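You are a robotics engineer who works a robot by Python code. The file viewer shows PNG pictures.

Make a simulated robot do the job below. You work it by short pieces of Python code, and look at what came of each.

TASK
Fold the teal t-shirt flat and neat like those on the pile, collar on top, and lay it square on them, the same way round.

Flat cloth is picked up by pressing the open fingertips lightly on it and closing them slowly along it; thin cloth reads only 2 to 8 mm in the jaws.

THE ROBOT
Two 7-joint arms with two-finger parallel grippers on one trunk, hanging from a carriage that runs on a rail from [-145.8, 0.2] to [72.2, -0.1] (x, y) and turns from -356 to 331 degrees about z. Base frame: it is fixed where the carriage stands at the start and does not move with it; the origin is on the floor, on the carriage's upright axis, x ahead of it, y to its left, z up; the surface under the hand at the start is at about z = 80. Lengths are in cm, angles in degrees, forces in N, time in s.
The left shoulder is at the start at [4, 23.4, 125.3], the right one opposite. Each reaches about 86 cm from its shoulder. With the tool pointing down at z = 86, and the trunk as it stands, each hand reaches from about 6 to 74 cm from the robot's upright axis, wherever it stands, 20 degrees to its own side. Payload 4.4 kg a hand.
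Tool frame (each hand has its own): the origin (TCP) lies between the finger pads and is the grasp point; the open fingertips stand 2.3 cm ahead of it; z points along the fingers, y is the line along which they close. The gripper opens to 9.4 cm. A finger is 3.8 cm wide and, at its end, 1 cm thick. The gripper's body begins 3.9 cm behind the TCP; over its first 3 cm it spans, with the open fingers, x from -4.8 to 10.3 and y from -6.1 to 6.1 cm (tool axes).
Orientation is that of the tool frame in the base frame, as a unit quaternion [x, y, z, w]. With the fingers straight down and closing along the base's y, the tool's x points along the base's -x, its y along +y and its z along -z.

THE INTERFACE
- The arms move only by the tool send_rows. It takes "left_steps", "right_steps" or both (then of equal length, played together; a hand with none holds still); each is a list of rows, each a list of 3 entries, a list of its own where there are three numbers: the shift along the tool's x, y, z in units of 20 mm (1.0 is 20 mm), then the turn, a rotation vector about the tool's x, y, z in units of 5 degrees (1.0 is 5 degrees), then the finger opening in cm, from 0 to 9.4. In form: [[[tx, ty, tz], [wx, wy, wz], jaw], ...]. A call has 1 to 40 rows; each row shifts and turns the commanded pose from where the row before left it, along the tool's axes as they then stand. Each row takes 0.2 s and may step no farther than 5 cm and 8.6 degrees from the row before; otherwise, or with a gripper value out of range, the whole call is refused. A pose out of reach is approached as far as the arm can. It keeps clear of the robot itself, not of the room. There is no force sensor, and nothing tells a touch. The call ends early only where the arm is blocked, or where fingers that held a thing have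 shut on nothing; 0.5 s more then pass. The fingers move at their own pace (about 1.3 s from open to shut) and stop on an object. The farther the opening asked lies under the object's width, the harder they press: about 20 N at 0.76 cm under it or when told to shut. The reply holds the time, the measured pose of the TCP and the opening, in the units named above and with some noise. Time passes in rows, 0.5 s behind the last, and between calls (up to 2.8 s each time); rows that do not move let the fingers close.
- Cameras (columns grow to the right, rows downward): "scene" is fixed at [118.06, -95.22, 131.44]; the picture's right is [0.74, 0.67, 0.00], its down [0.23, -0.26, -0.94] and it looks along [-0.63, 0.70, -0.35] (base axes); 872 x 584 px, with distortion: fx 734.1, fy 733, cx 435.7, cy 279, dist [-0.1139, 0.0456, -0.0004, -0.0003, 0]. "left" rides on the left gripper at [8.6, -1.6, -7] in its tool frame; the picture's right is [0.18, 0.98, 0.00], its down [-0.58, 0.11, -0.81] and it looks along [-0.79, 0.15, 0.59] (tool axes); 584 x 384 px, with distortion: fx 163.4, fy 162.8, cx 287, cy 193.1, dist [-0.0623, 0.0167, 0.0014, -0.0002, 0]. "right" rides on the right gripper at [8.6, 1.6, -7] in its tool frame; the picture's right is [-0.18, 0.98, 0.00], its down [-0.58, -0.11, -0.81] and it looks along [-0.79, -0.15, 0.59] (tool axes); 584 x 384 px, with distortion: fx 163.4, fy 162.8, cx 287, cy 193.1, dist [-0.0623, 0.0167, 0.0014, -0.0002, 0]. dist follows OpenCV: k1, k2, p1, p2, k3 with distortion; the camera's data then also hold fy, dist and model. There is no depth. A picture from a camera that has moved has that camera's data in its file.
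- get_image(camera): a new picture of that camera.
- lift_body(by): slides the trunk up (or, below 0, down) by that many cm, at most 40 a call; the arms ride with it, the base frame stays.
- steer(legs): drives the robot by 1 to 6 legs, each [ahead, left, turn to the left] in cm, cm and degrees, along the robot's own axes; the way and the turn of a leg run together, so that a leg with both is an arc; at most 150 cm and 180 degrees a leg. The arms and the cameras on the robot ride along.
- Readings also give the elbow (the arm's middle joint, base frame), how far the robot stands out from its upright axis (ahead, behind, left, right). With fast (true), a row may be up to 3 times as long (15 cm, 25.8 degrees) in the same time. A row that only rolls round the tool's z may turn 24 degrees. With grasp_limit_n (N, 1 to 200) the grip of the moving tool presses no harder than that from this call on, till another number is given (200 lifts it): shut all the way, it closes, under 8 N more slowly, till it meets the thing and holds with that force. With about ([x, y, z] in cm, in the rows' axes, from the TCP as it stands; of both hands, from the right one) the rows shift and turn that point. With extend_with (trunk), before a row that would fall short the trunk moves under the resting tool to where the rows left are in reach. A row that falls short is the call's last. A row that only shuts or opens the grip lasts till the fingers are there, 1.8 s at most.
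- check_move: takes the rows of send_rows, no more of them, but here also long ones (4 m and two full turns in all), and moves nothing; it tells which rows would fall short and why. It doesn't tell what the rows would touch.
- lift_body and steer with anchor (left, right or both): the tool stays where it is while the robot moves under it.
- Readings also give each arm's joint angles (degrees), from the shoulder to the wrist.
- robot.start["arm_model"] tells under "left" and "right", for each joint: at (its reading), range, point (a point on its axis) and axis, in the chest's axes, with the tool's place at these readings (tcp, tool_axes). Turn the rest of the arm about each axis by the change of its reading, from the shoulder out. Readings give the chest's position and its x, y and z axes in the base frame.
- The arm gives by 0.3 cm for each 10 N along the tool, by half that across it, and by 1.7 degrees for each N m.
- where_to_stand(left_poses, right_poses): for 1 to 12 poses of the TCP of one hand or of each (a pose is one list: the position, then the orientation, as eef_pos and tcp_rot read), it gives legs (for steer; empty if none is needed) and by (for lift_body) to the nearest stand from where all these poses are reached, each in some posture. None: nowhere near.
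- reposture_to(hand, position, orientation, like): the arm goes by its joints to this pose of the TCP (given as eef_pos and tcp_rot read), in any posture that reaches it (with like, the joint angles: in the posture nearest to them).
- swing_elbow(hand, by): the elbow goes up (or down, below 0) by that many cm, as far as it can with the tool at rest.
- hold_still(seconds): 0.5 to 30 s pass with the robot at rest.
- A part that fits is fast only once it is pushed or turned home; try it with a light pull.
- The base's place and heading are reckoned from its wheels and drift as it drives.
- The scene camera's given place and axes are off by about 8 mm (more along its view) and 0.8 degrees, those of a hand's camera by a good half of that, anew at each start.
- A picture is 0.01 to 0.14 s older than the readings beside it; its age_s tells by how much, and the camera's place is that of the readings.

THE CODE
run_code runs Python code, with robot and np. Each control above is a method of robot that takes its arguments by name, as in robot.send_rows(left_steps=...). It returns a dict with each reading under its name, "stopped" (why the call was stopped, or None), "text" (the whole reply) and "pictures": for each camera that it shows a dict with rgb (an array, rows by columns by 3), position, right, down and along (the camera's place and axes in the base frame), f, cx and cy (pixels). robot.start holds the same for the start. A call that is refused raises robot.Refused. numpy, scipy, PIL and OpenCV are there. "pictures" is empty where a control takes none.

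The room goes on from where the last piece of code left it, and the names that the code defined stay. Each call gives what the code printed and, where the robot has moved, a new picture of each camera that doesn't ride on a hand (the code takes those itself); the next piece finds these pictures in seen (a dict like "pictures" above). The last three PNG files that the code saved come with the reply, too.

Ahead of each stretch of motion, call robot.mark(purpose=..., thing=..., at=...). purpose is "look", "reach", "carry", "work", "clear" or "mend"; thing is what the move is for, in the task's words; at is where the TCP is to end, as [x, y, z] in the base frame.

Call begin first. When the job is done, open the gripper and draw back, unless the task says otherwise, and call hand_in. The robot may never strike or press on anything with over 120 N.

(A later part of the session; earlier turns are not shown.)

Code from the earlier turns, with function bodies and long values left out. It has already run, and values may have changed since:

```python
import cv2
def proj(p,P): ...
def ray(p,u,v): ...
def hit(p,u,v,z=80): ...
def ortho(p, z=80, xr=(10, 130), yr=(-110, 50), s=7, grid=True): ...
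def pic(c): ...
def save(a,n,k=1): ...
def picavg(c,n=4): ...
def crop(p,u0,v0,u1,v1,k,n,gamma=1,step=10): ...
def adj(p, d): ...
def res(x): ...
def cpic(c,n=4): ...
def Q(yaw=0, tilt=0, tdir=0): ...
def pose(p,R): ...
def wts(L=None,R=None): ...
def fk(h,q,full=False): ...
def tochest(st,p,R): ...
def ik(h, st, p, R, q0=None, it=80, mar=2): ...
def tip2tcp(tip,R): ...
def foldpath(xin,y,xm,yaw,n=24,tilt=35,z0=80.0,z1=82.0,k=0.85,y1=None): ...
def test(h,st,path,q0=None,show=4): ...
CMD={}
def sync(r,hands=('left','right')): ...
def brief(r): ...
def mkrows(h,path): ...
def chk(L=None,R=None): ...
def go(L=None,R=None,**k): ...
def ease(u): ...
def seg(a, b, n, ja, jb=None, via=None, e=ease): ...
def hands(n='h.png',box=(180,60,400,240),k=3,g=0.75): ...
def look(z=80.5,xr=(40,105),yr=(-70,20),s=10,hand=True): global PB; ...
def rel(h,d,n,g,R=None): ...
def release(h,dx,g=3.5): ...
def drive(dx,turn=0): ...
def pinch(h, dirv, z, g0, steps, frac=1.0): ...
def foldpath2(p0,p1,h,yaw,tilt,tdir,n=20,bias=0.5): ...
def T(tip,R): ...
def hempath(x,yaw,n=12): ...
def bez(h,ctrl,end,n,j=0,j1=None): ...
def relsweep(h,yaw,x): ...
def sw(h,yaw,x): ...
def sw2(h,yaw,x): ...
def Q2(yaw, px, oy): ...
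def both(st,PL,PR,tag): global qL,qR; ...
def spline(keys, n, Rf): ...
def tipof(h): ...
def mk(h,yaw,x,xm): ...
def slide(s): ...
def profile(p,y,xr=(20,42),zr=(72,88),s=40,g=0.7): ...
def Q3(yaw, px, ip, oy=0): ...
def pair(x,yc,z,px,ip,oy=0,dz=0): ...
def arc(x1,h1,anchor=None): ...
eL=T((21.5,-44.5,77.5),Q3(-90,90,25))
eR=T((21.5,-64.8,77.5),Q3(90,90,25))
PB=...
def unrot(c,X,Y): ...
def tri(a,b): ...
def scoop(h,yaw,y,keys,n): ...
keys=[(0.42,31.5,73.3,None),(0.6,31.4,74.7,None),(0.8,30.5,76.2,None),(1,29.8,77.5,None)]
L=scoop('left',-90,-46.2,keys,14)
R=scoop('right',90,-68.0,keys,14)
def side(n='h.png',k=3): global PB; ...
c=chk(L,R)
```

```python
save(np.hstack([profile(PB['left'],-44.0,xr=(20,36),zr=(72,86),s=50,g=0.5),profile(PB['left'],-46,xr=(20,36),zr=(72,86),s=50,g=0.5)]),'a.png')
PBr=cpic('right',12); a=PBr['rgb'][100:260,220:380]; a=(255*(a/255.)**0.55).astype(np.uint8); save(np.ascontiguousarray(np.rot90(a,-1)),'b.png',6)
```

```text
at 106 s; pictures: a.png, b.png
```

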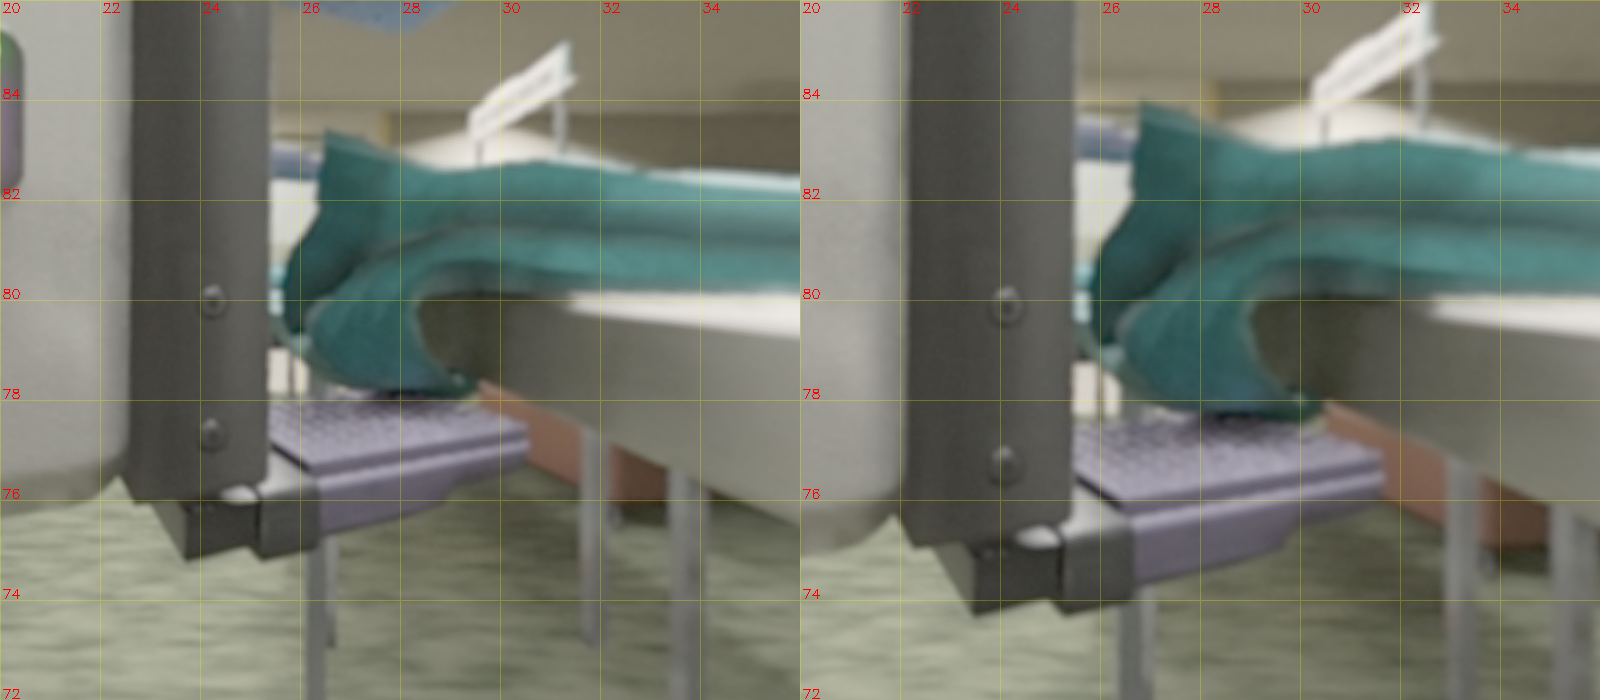

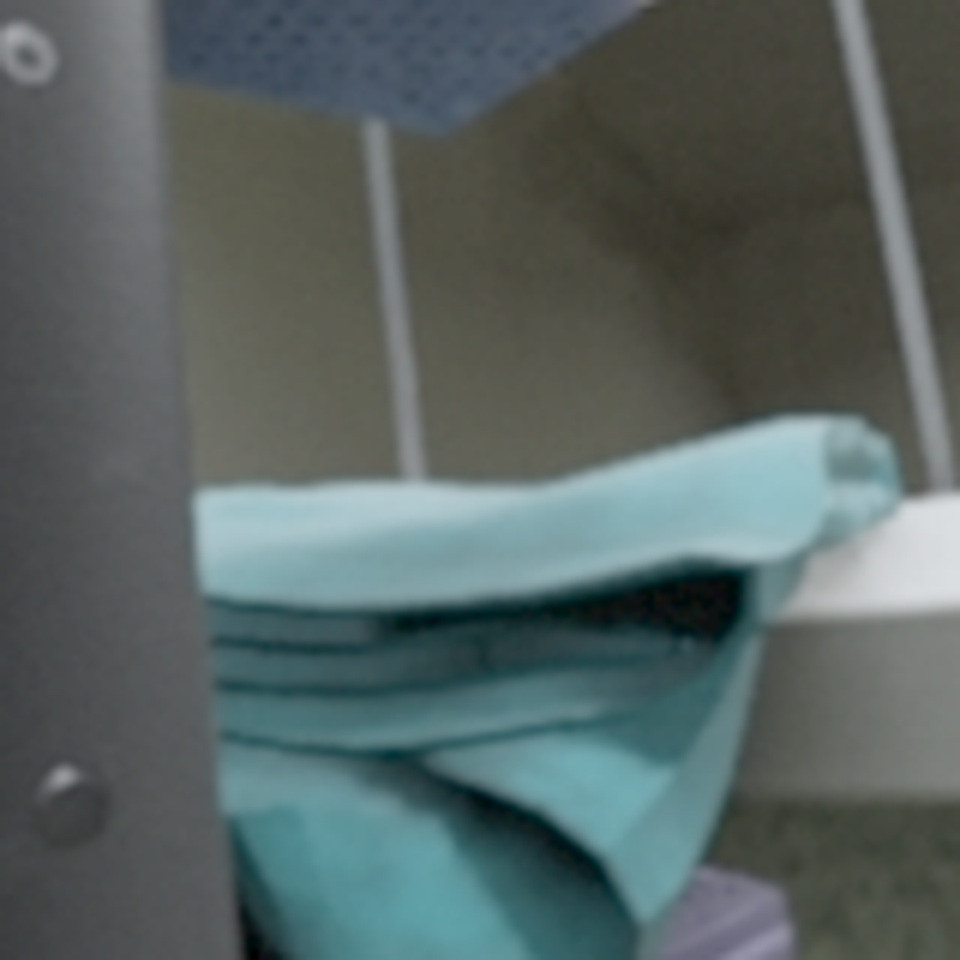

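```python
robot.mark(purpose='mend',thing='teal t-shirt (unroll the shoulder ends on the lower pads)',at=[24,-67,84.5])
keys=[(0.65,26.0,77.8,None),(1,25.7,79.7,None)]
L=scoop('left',-90,-46.2,keys,9); R=scoop('right',90,-68.0,keys,9)
c=chk(L,R)
if 'every row is in reach' in c['text']:
    r=go(L,R); side(k=4)
    save(profile(PB['left'],-44.0,xr=(18,36),zr=(72,86),s=50,g=0.5),'a.png')
```

```text
every row is in reach
t 108.7 stopped None base [-5.81, -0.29, -56.7] chest [-6.23, 0.03, 107.35] out [75.0, 9.0, 30.0, 45.0]
  left [ 23.58 -45.23  84.3 ] err [-0.04 -0.   -0.1 ] 0.3 gap 9.39 q [94.7, -11.4, -136.5, 90.9, 37.2, -115.4, 54.5] elbow [27.6, -26.0, 108.1]
  right [ 23.64 -67.    84.3 ] err [ 0.02  0.03 -0.1 ] 0.2 gap 9.39 q [44.5, 24.1, -47.6, 75.4, 23.9, -5.4, -68.2] elbow [-20.1, -45.3, 83.8]
at 109 s; pictures: scene, h.png, a.png
```

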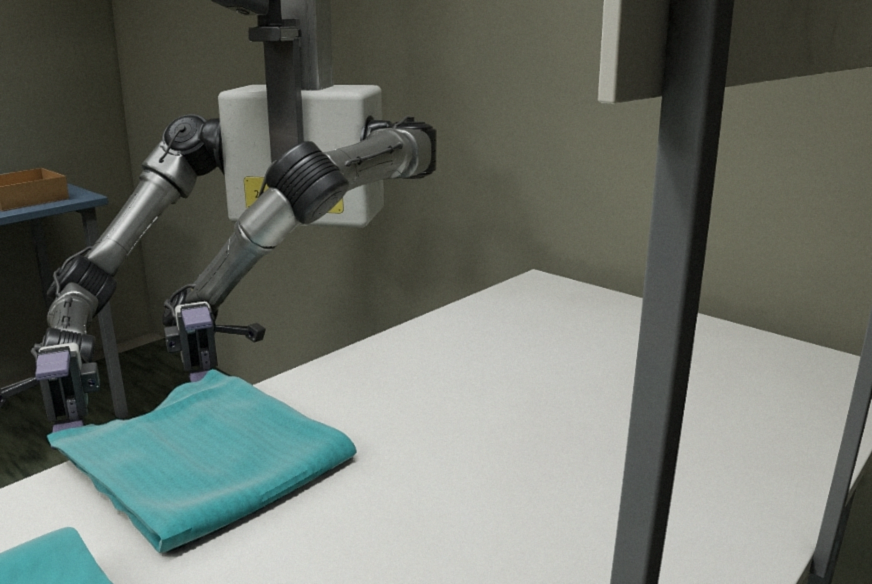

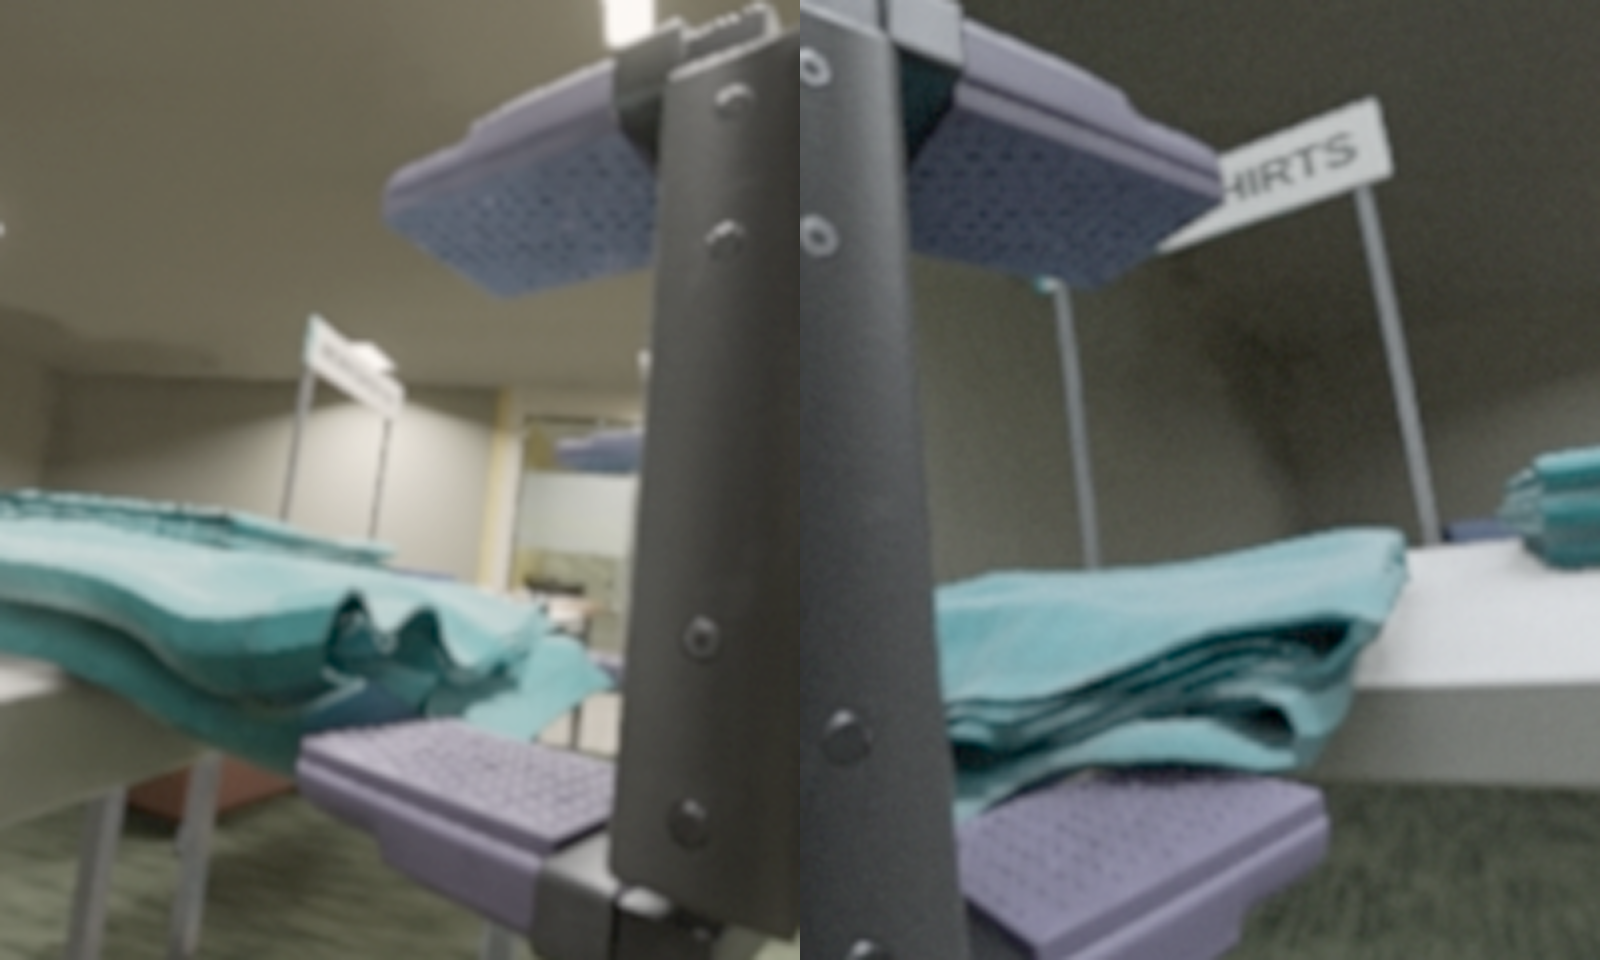

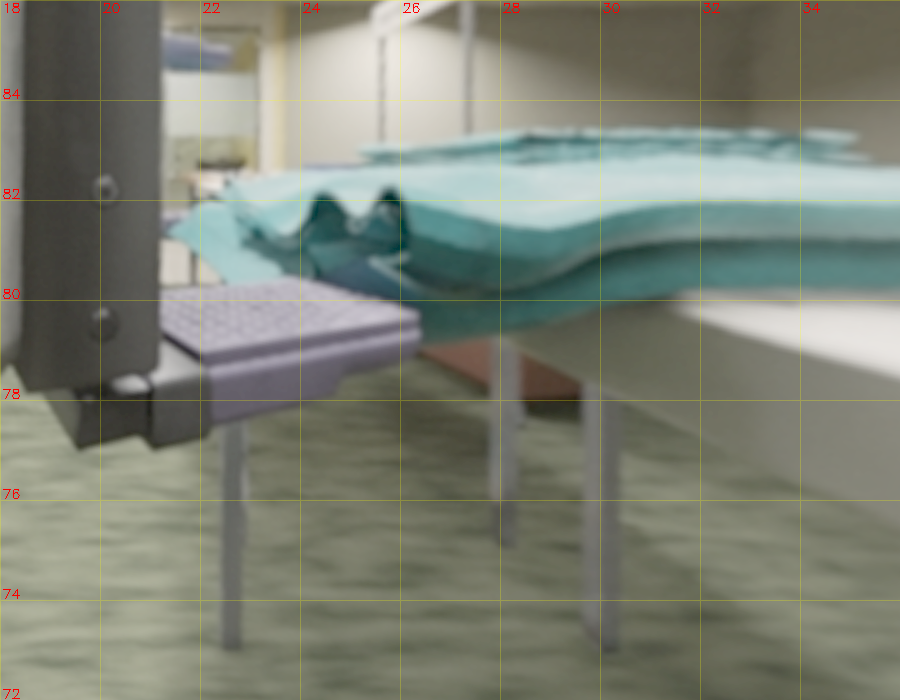

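```python
PB={c:cpic(c,12) for c in ['left','right','scene']}
a=PB['left']['rgb'][70:200,200:330]; a=(255*(a/255.)**0.55).astype(np.uint8); save(np.ascontiguousarray(np.rot90(a,1)),'a.png',8)
a=PB['right']['rgb'][90:220,270:400]; a=(255*(a/255.)**0.55).astype(np.uint8); save(np.ascontiguousarray(np.rot90(a,-1)),'b.png',8)
crop(PB['scene'],20,330,270,480,6,'c.png',0.7)
```

```text
at 109 s; pictures: a.png, b.png, c.png
```

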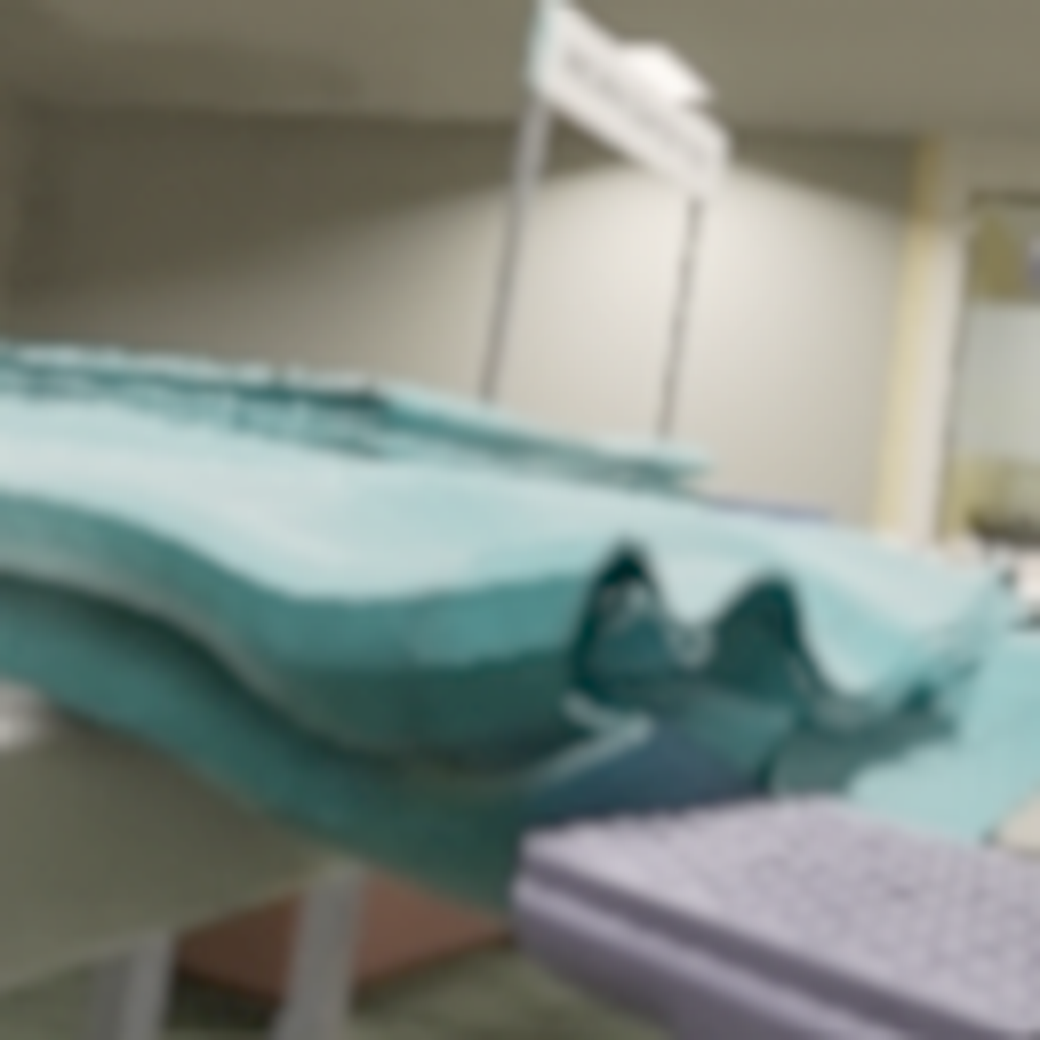

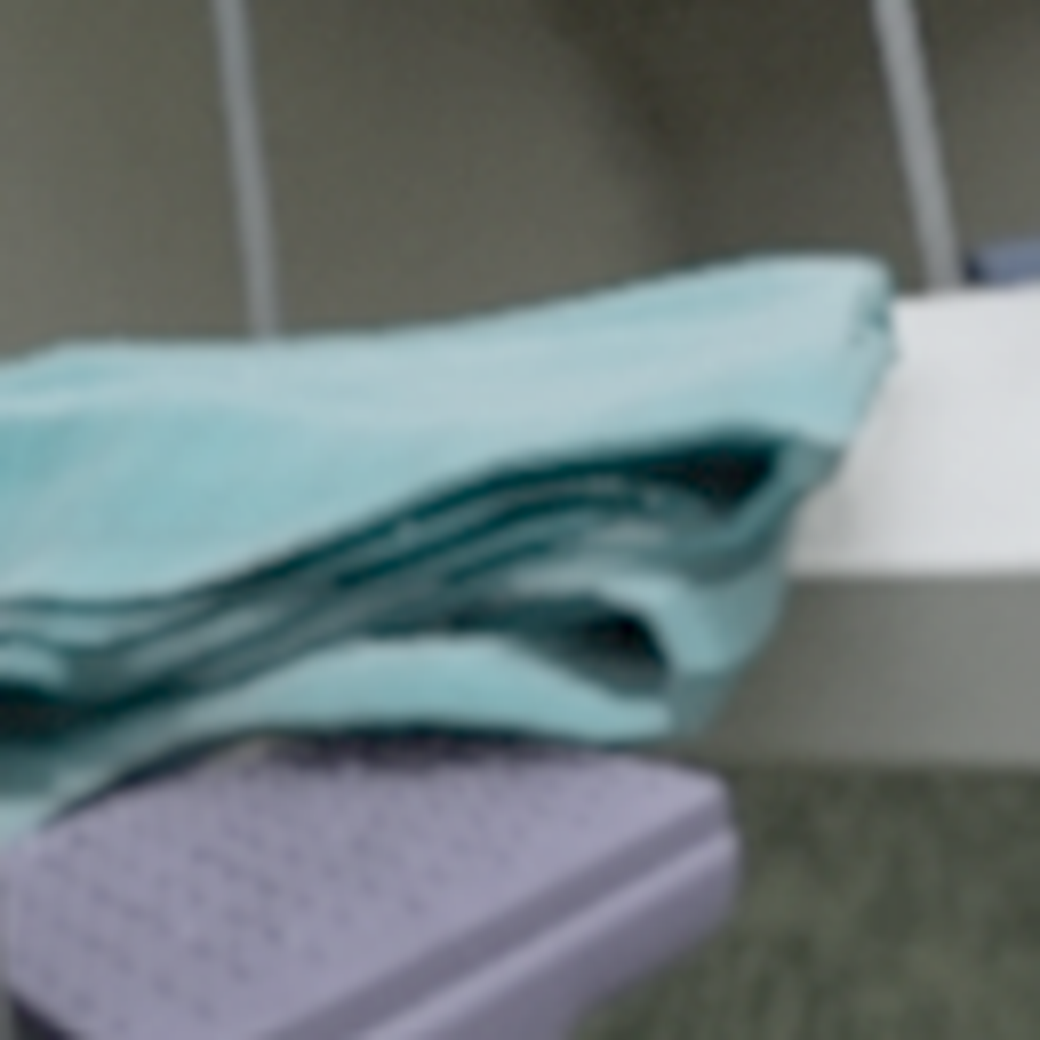

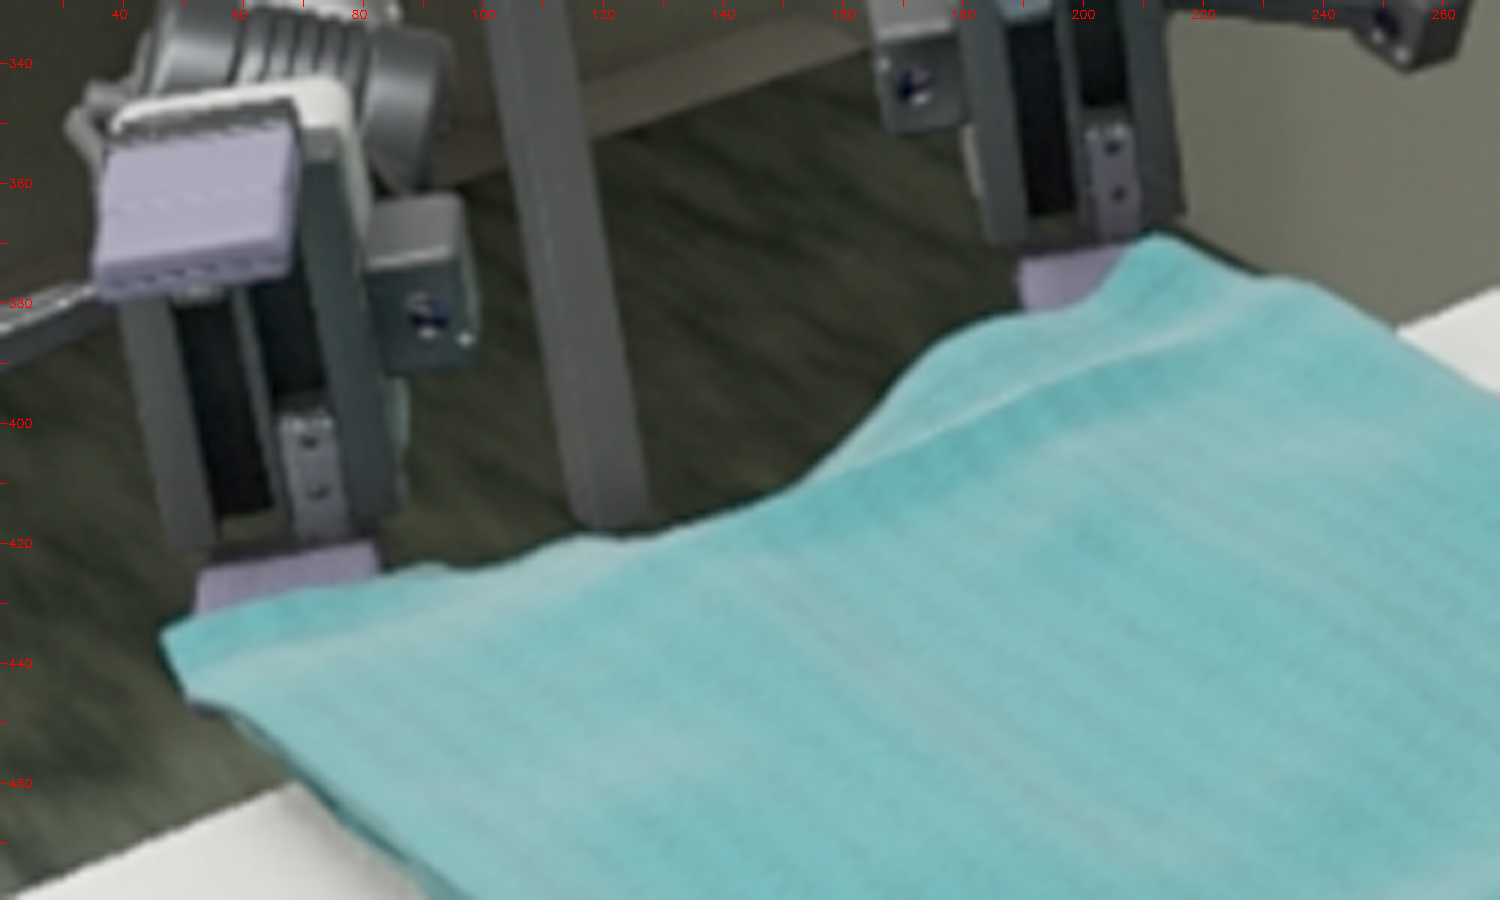

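```python
robot.mark(purpose='reach',thing='teal t-shirt (its two shoulders)',at=[27.8,-67,80.6])
L=scoop('left',-90,-46.4,[(0.5,25.6,77.5,None),(1,26.4,75.8,None)],7)
R=scoop('right',90,-67.8,[(0.4,27.2,79.5,None),(1,30.0,79.7,None)],7)
c=chk(L,R)
def zoom():
    global PB
    PB={c:cpic(c,6) for c in ['left','right']}
    a=PB['left']['rgb'][70:220,200:350]; a=np.rot90((255*(a/255.)**0.55).astype(np.uint8),1)
    b=PB['right']['rgb'][80:230,245:395]; b=np.rot90((255*(b/255.)**0.55).astype(np.uint8),-1)
    save(np.hstack([a,b]),'h.png',5.5)
if 'every row is in reach' in c['text']:
    r=go(L,R); zoom()
    save(profile(PB['left'],-44.0,xr=(18,36),zr=(72,86),s=50,g=0.5),'a.png')
```

```text
every row is in reach
t 110.3 stopped None base [-5.81, -0.29, -56.7] chest [-6.22, 0.03, 107.11] out [78.0, 9.0, 30.0, 41.0]
  left [ 24.32 -45.4   80.45] err [ 0.    0.03 -0.05] 0.2 gap 9.39 q [90.6, -12.3, -139.6, 86.5, 35.8, -113.4, 56.0] elbow [27.2, -26.1, 105.1]
  right [ 27.91 -66.79  84.29] err [-0.01  0.04 -0.11] 0.3 gap 9.39 q [47.7, 18.1, -48.5, 68.3, 22.6, -4.8, -68.7] elbow [-15.9, -45.0, 84.2]
at 111 s; pictures: scene, h.png, a.png
```

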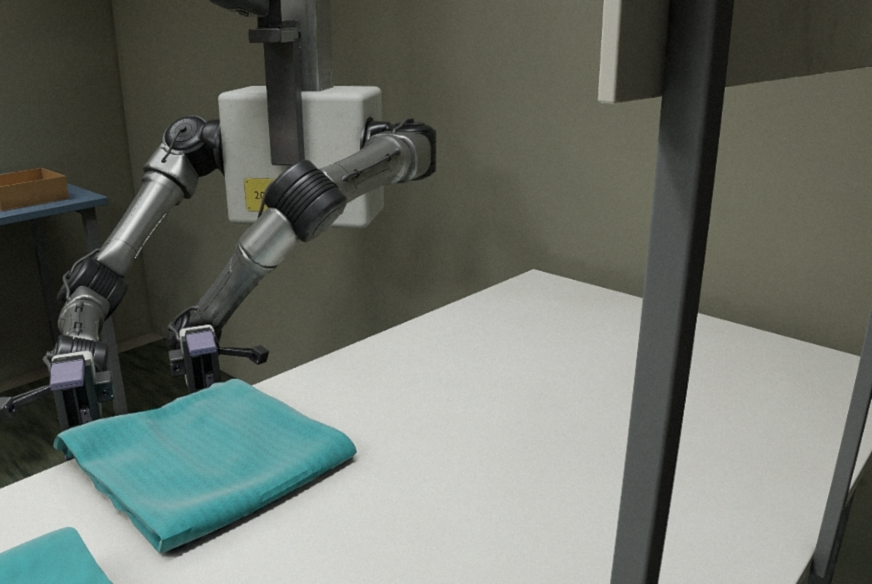

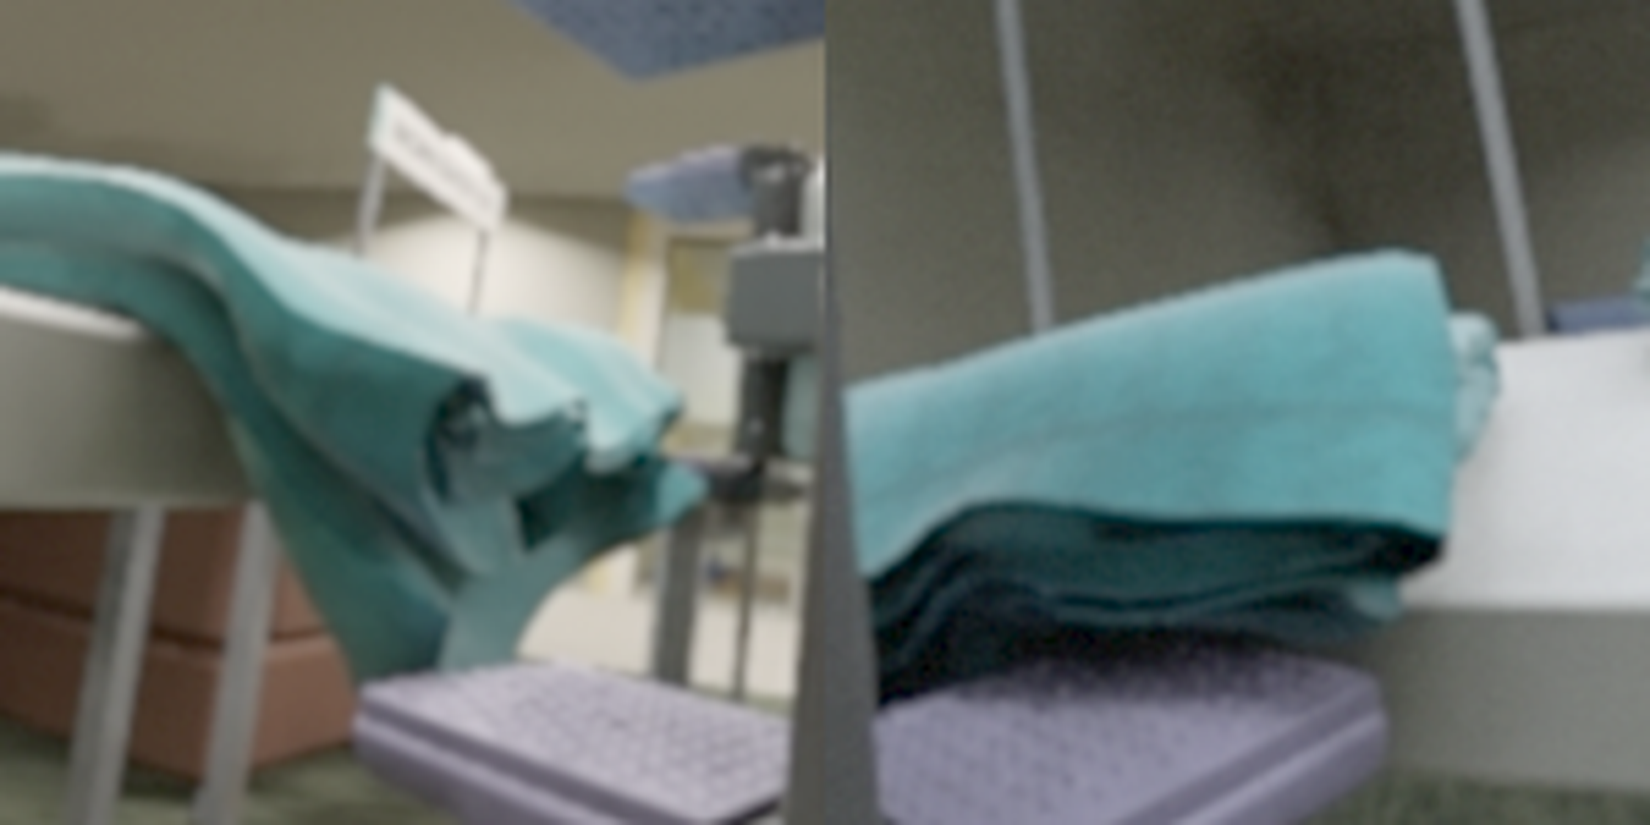

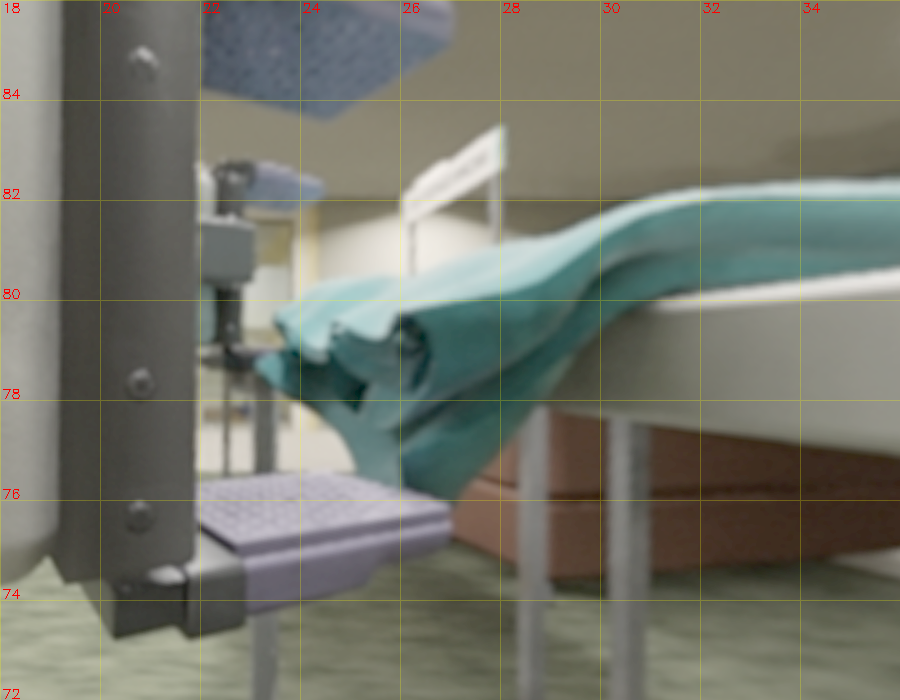

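```python
robot.mark(purpose='mend',thing='teal t-shirt (get the lower pads under the shoulders again)',at=[25,-67,77.7])
L=scoop('left',-90,-46.2,[(0.5,26.2,74.2,None),(1,26.3,72.8,None)],7)
R=scoop('right',90,-68.2,[(0.35,27.6,78.6,None),(0.7,27.2,75.5,None),(1,27.2,73.0,None)],7)
c=chk(L,R)
if 'every row is in reach' in c['text']:
    r=go(L,R); zoom()
    save(np.hstack([profile(PB['left'],-44.0,xr=(20,34),zr=(71,85),s=50,g=0.5),profile(PB['left'],-48.0,xr=(20,34),zr=(71,85),s=50,g=0.5)]),'a.png')
```

```text
every row is in reach
t 112.4 stopped None base [-5.81, -0.29, -56.7] chest [-6.21, 0.04, 107.31] out [76.0, 9.0, 30.0, 42.0]
  left [ 24.18 -45.17  77.45] err [-0.04  0.06 -0.05] 0.3 gap 9.39 q [83.5, -10.1, -136.6, 82.6, 27.7, -115.2, 52.4] elbow [28.1, -25.2, 100.9]
  right [ 25.14 -67.14  77.58] err [ 0.02  0.09 -0.12] 0.1 gap 9.39 q [43.8, 19.1, -50.2, 62.6, 21.8, 5.0, -68.6] elbow [-17.3, -43.8, 82.6]
at 112 s; pictures: scene, h.png, a.png
```

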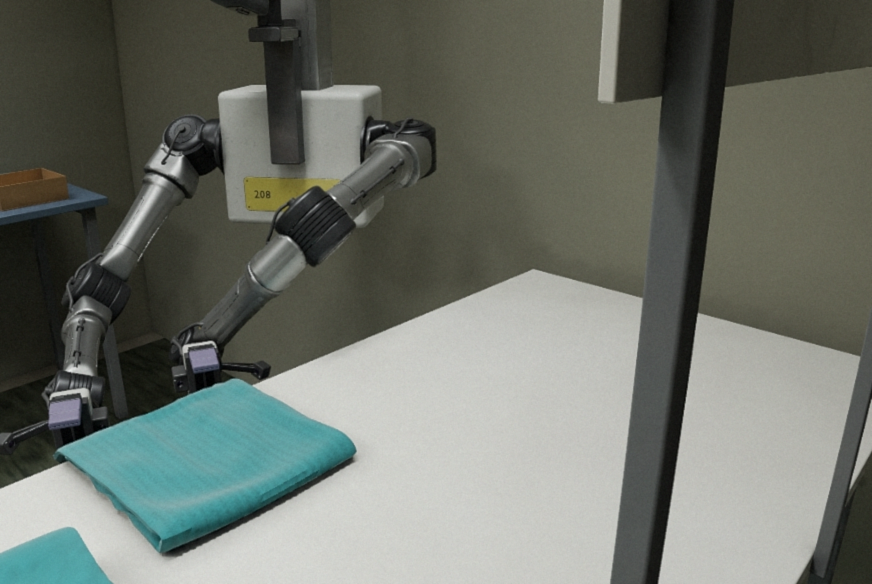

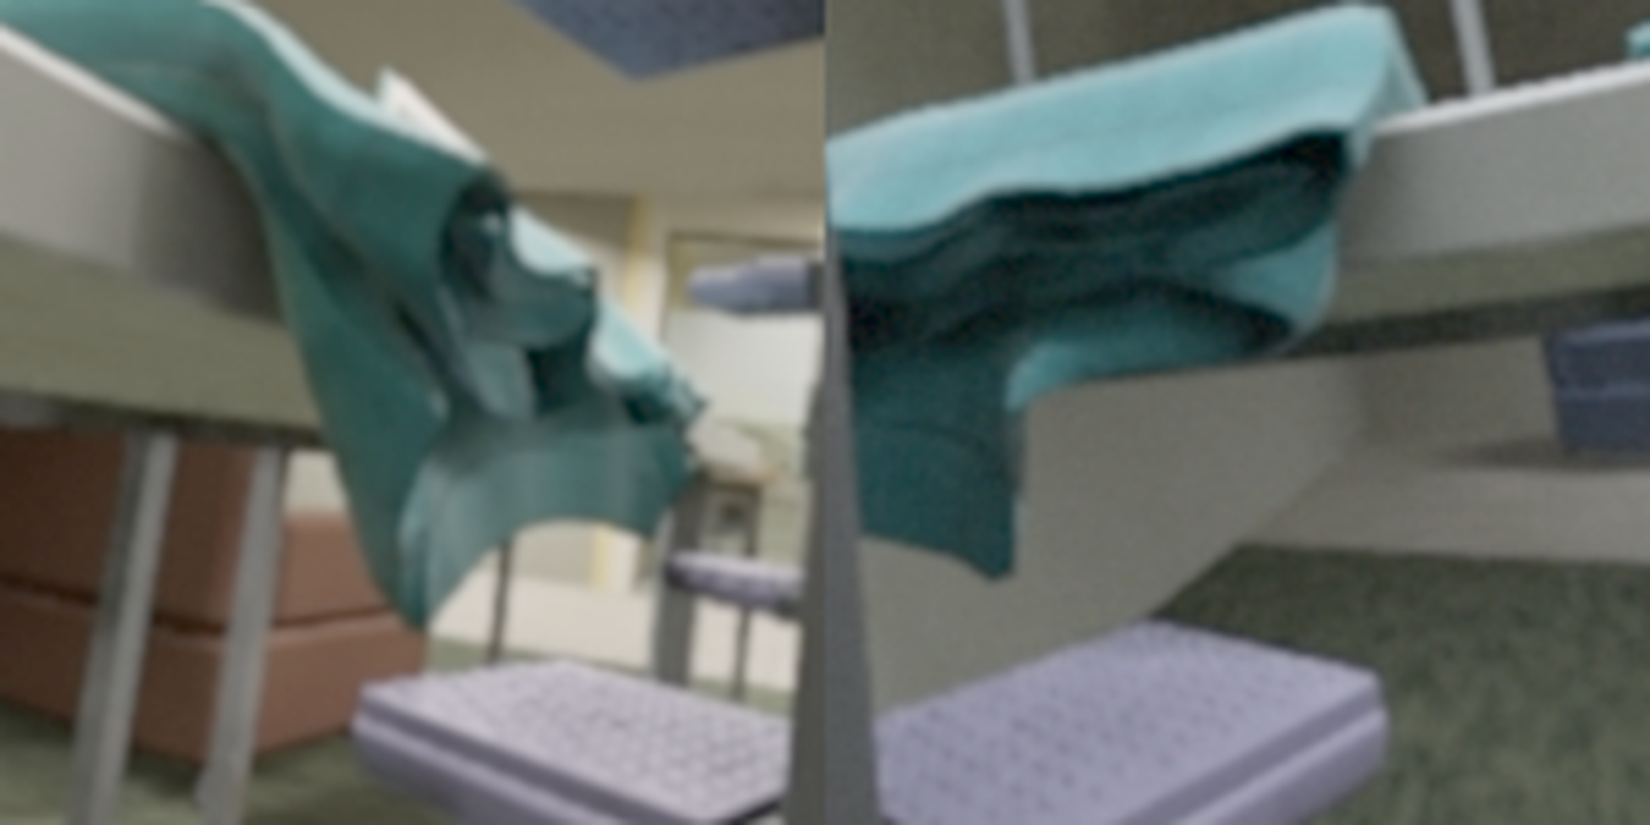

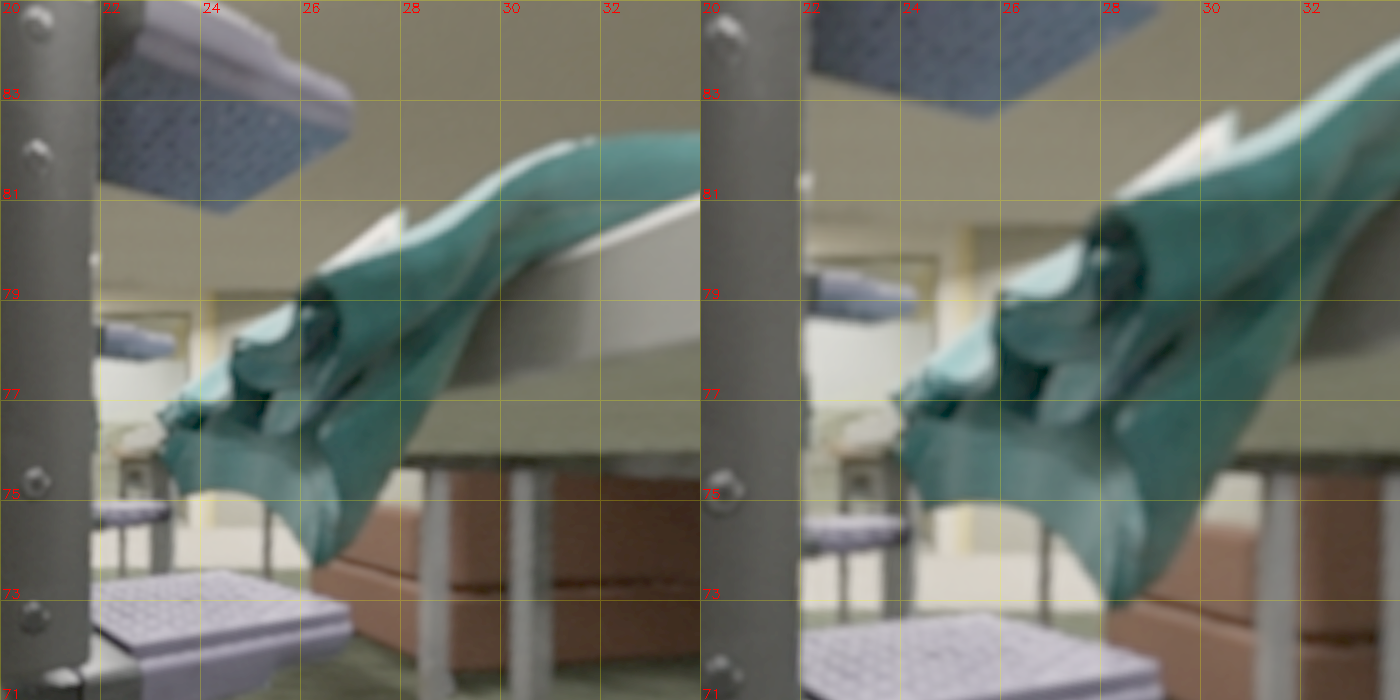

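```python
robot.mark(purpose='reach',thing='teal t-shirt (its two shoulders)',at=[27.3,-67.5,80.6])
L=scoop('left',-90,-45.9,[(0.33,31.9,73.0,None),(0.46,32.0,74.4,None),(0.65,30.0,76.0,None),(0.8,28.9,77.5,None),(1,28.2,79.8,None)],15)
R=scoop('right',90,-68.4,[(0.33,31.0,73.6,None),(0.46,31.3,75.0,None),(0.62,31.0,76.0,None),(0.8,29.8,77.5,None),(1,29.1,79.8,None)],15)
c=chk(L,R)
if 'every row is in reach' in c['text']:
    r=go(L,R); zoom()
    save(np.hstack([profile(PB['left'],-44.0,xr=(20,34),zr=(72,86),s=50,g=0.5),profile(PB['left'],-46.0,xr=(20,34),zr=(72,86),s=50,g=0.5)]),'a.png')
```

```text
every row is in reach
t 116.0 stopped None base [-5.81, -0.29, -56.7] chest [-6.22, 0.03, 107.17] out [78.0, 9.0, 30.0, 42.0]
  left [ 26.11 -44.93  84.43] err [-0.01 -0.   -0.07] 0.3 gap 9.39 q [94.5, -7.2, -135.6, 92.6, 33.3, -115.1, 52.8] elbow [30.2, -25.0, 107.8]
  right [ 27.02 -67.4   84.41] err [ 0.    0.03 -0.09] 0.2 gap 9.39 q [48.1, 19.7, -49.6, 68.7, 21.8, -4.1, -66.3] elbow [-16.7, -45.5, 84.6]
at 116 s; pictures: scene, h.png, a.png
```

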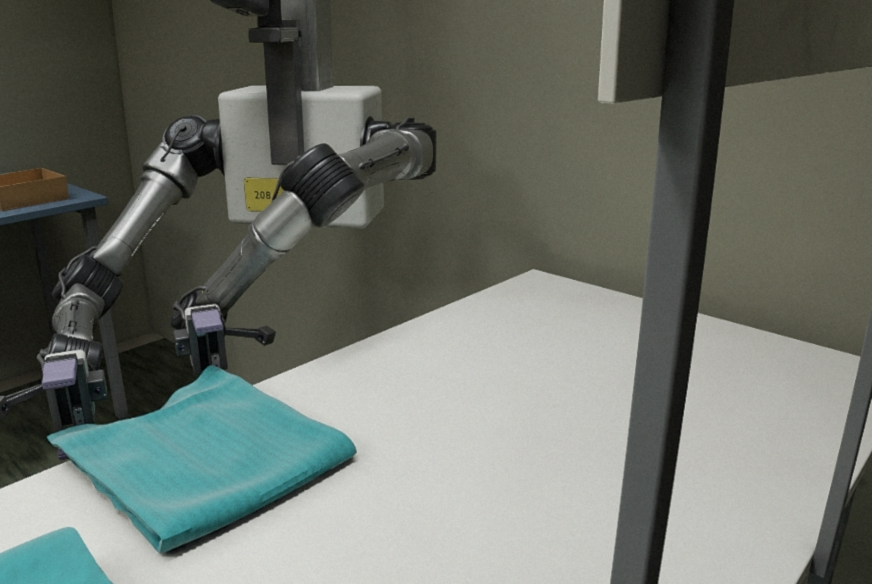

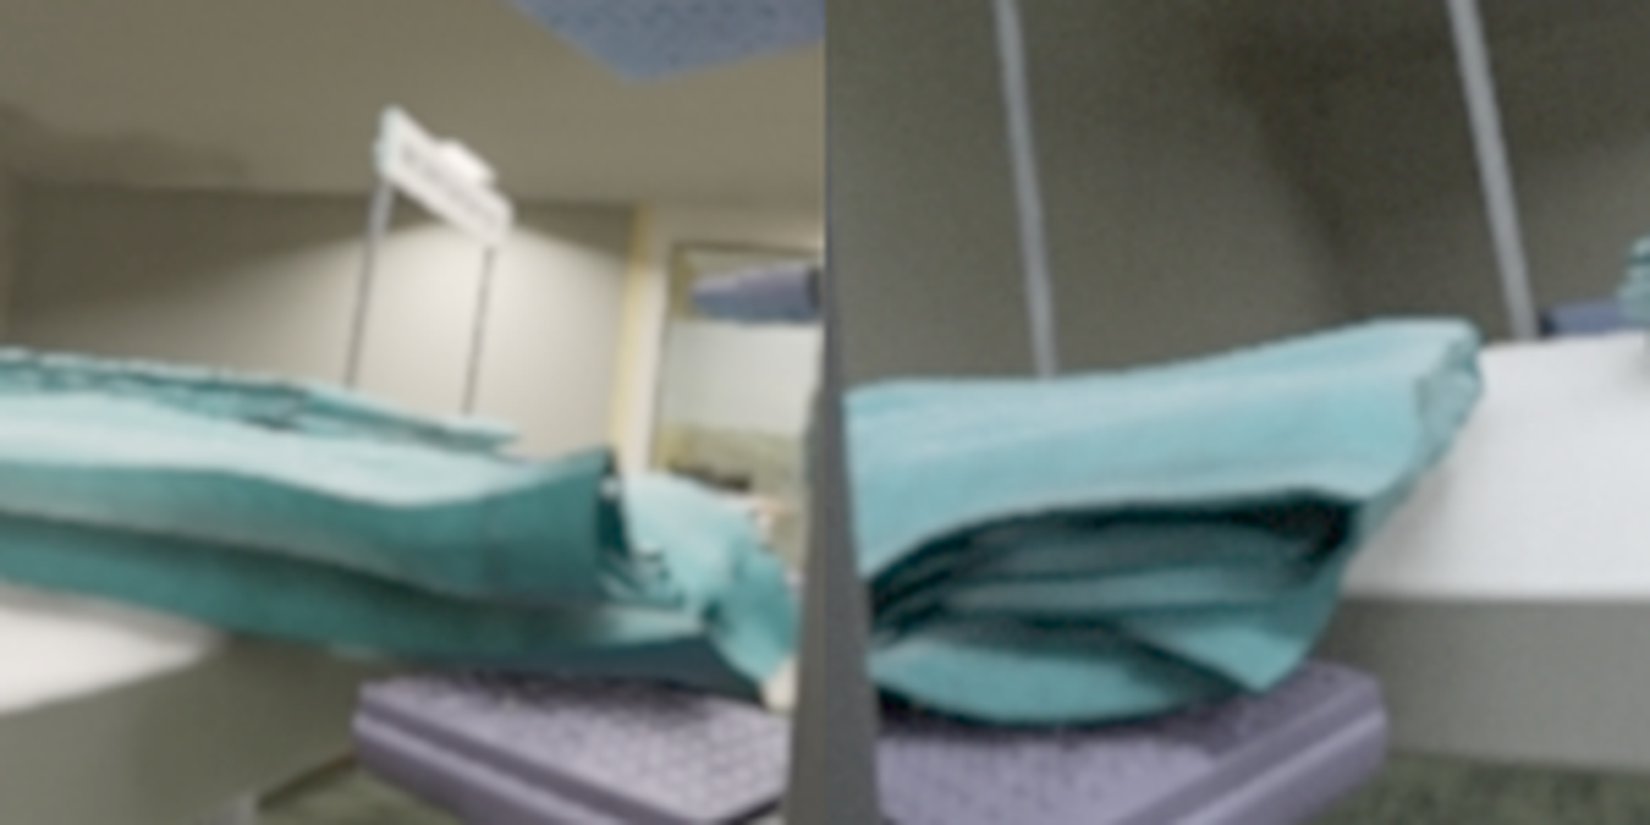

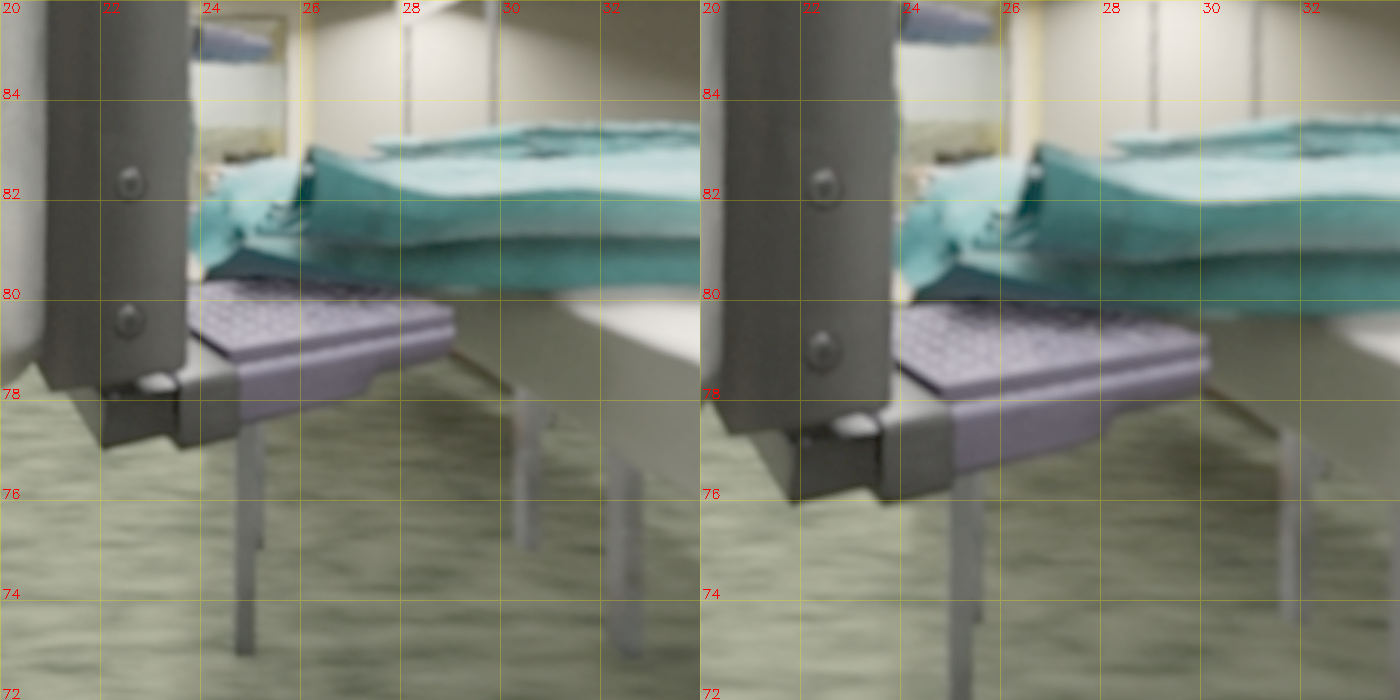

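```python
def shut(h):
    p,R=CMD[h]; out=[]; gs=[8.4,7.4,6.4,5.4,4.4,3.4,2.4,1.4,0,0,0,0]; prev=[9.4]+gs
    for i,g in enumerate(gs):
        q=p.copy(); q[2]=79.95+max(prev[i],0.9)/2+0.1*min(1,i/6); out.append((q,R,g))
    return out
r=go(shut('left'),shut('right')); zoom()
Sx=cpic('scene',4); crop(Sx,20,330,270,480,6,'c.png',0.7)
```

```text
t 118.6 stopped None base [-5.81, -0.29, -56.7] chest [-6.22, 0.03, 107.17] out [78.0, 9.0, 30.0, 41.0]
  left [ 26.11 -44.92  80.42] err [-0.01  0.01 -0.08] 0.2 gap 0.8 q [89.2, -8.3, -137.6, 87.8, 30.9, -114.4, 53.9] elbow [29.5, -25.2, 104.4]
  right [ 26.99 -67.4   80.45] err [-0.03  0.03 -0.05] 0.1 gap 0.8 q [46.6, 18.0, -50.4, 63.1, 20.6, 1.7, -66.5] elbow [-16.0, -44.5, 83.6]
at 119 s; pictures: scene, h.png, c.png
```

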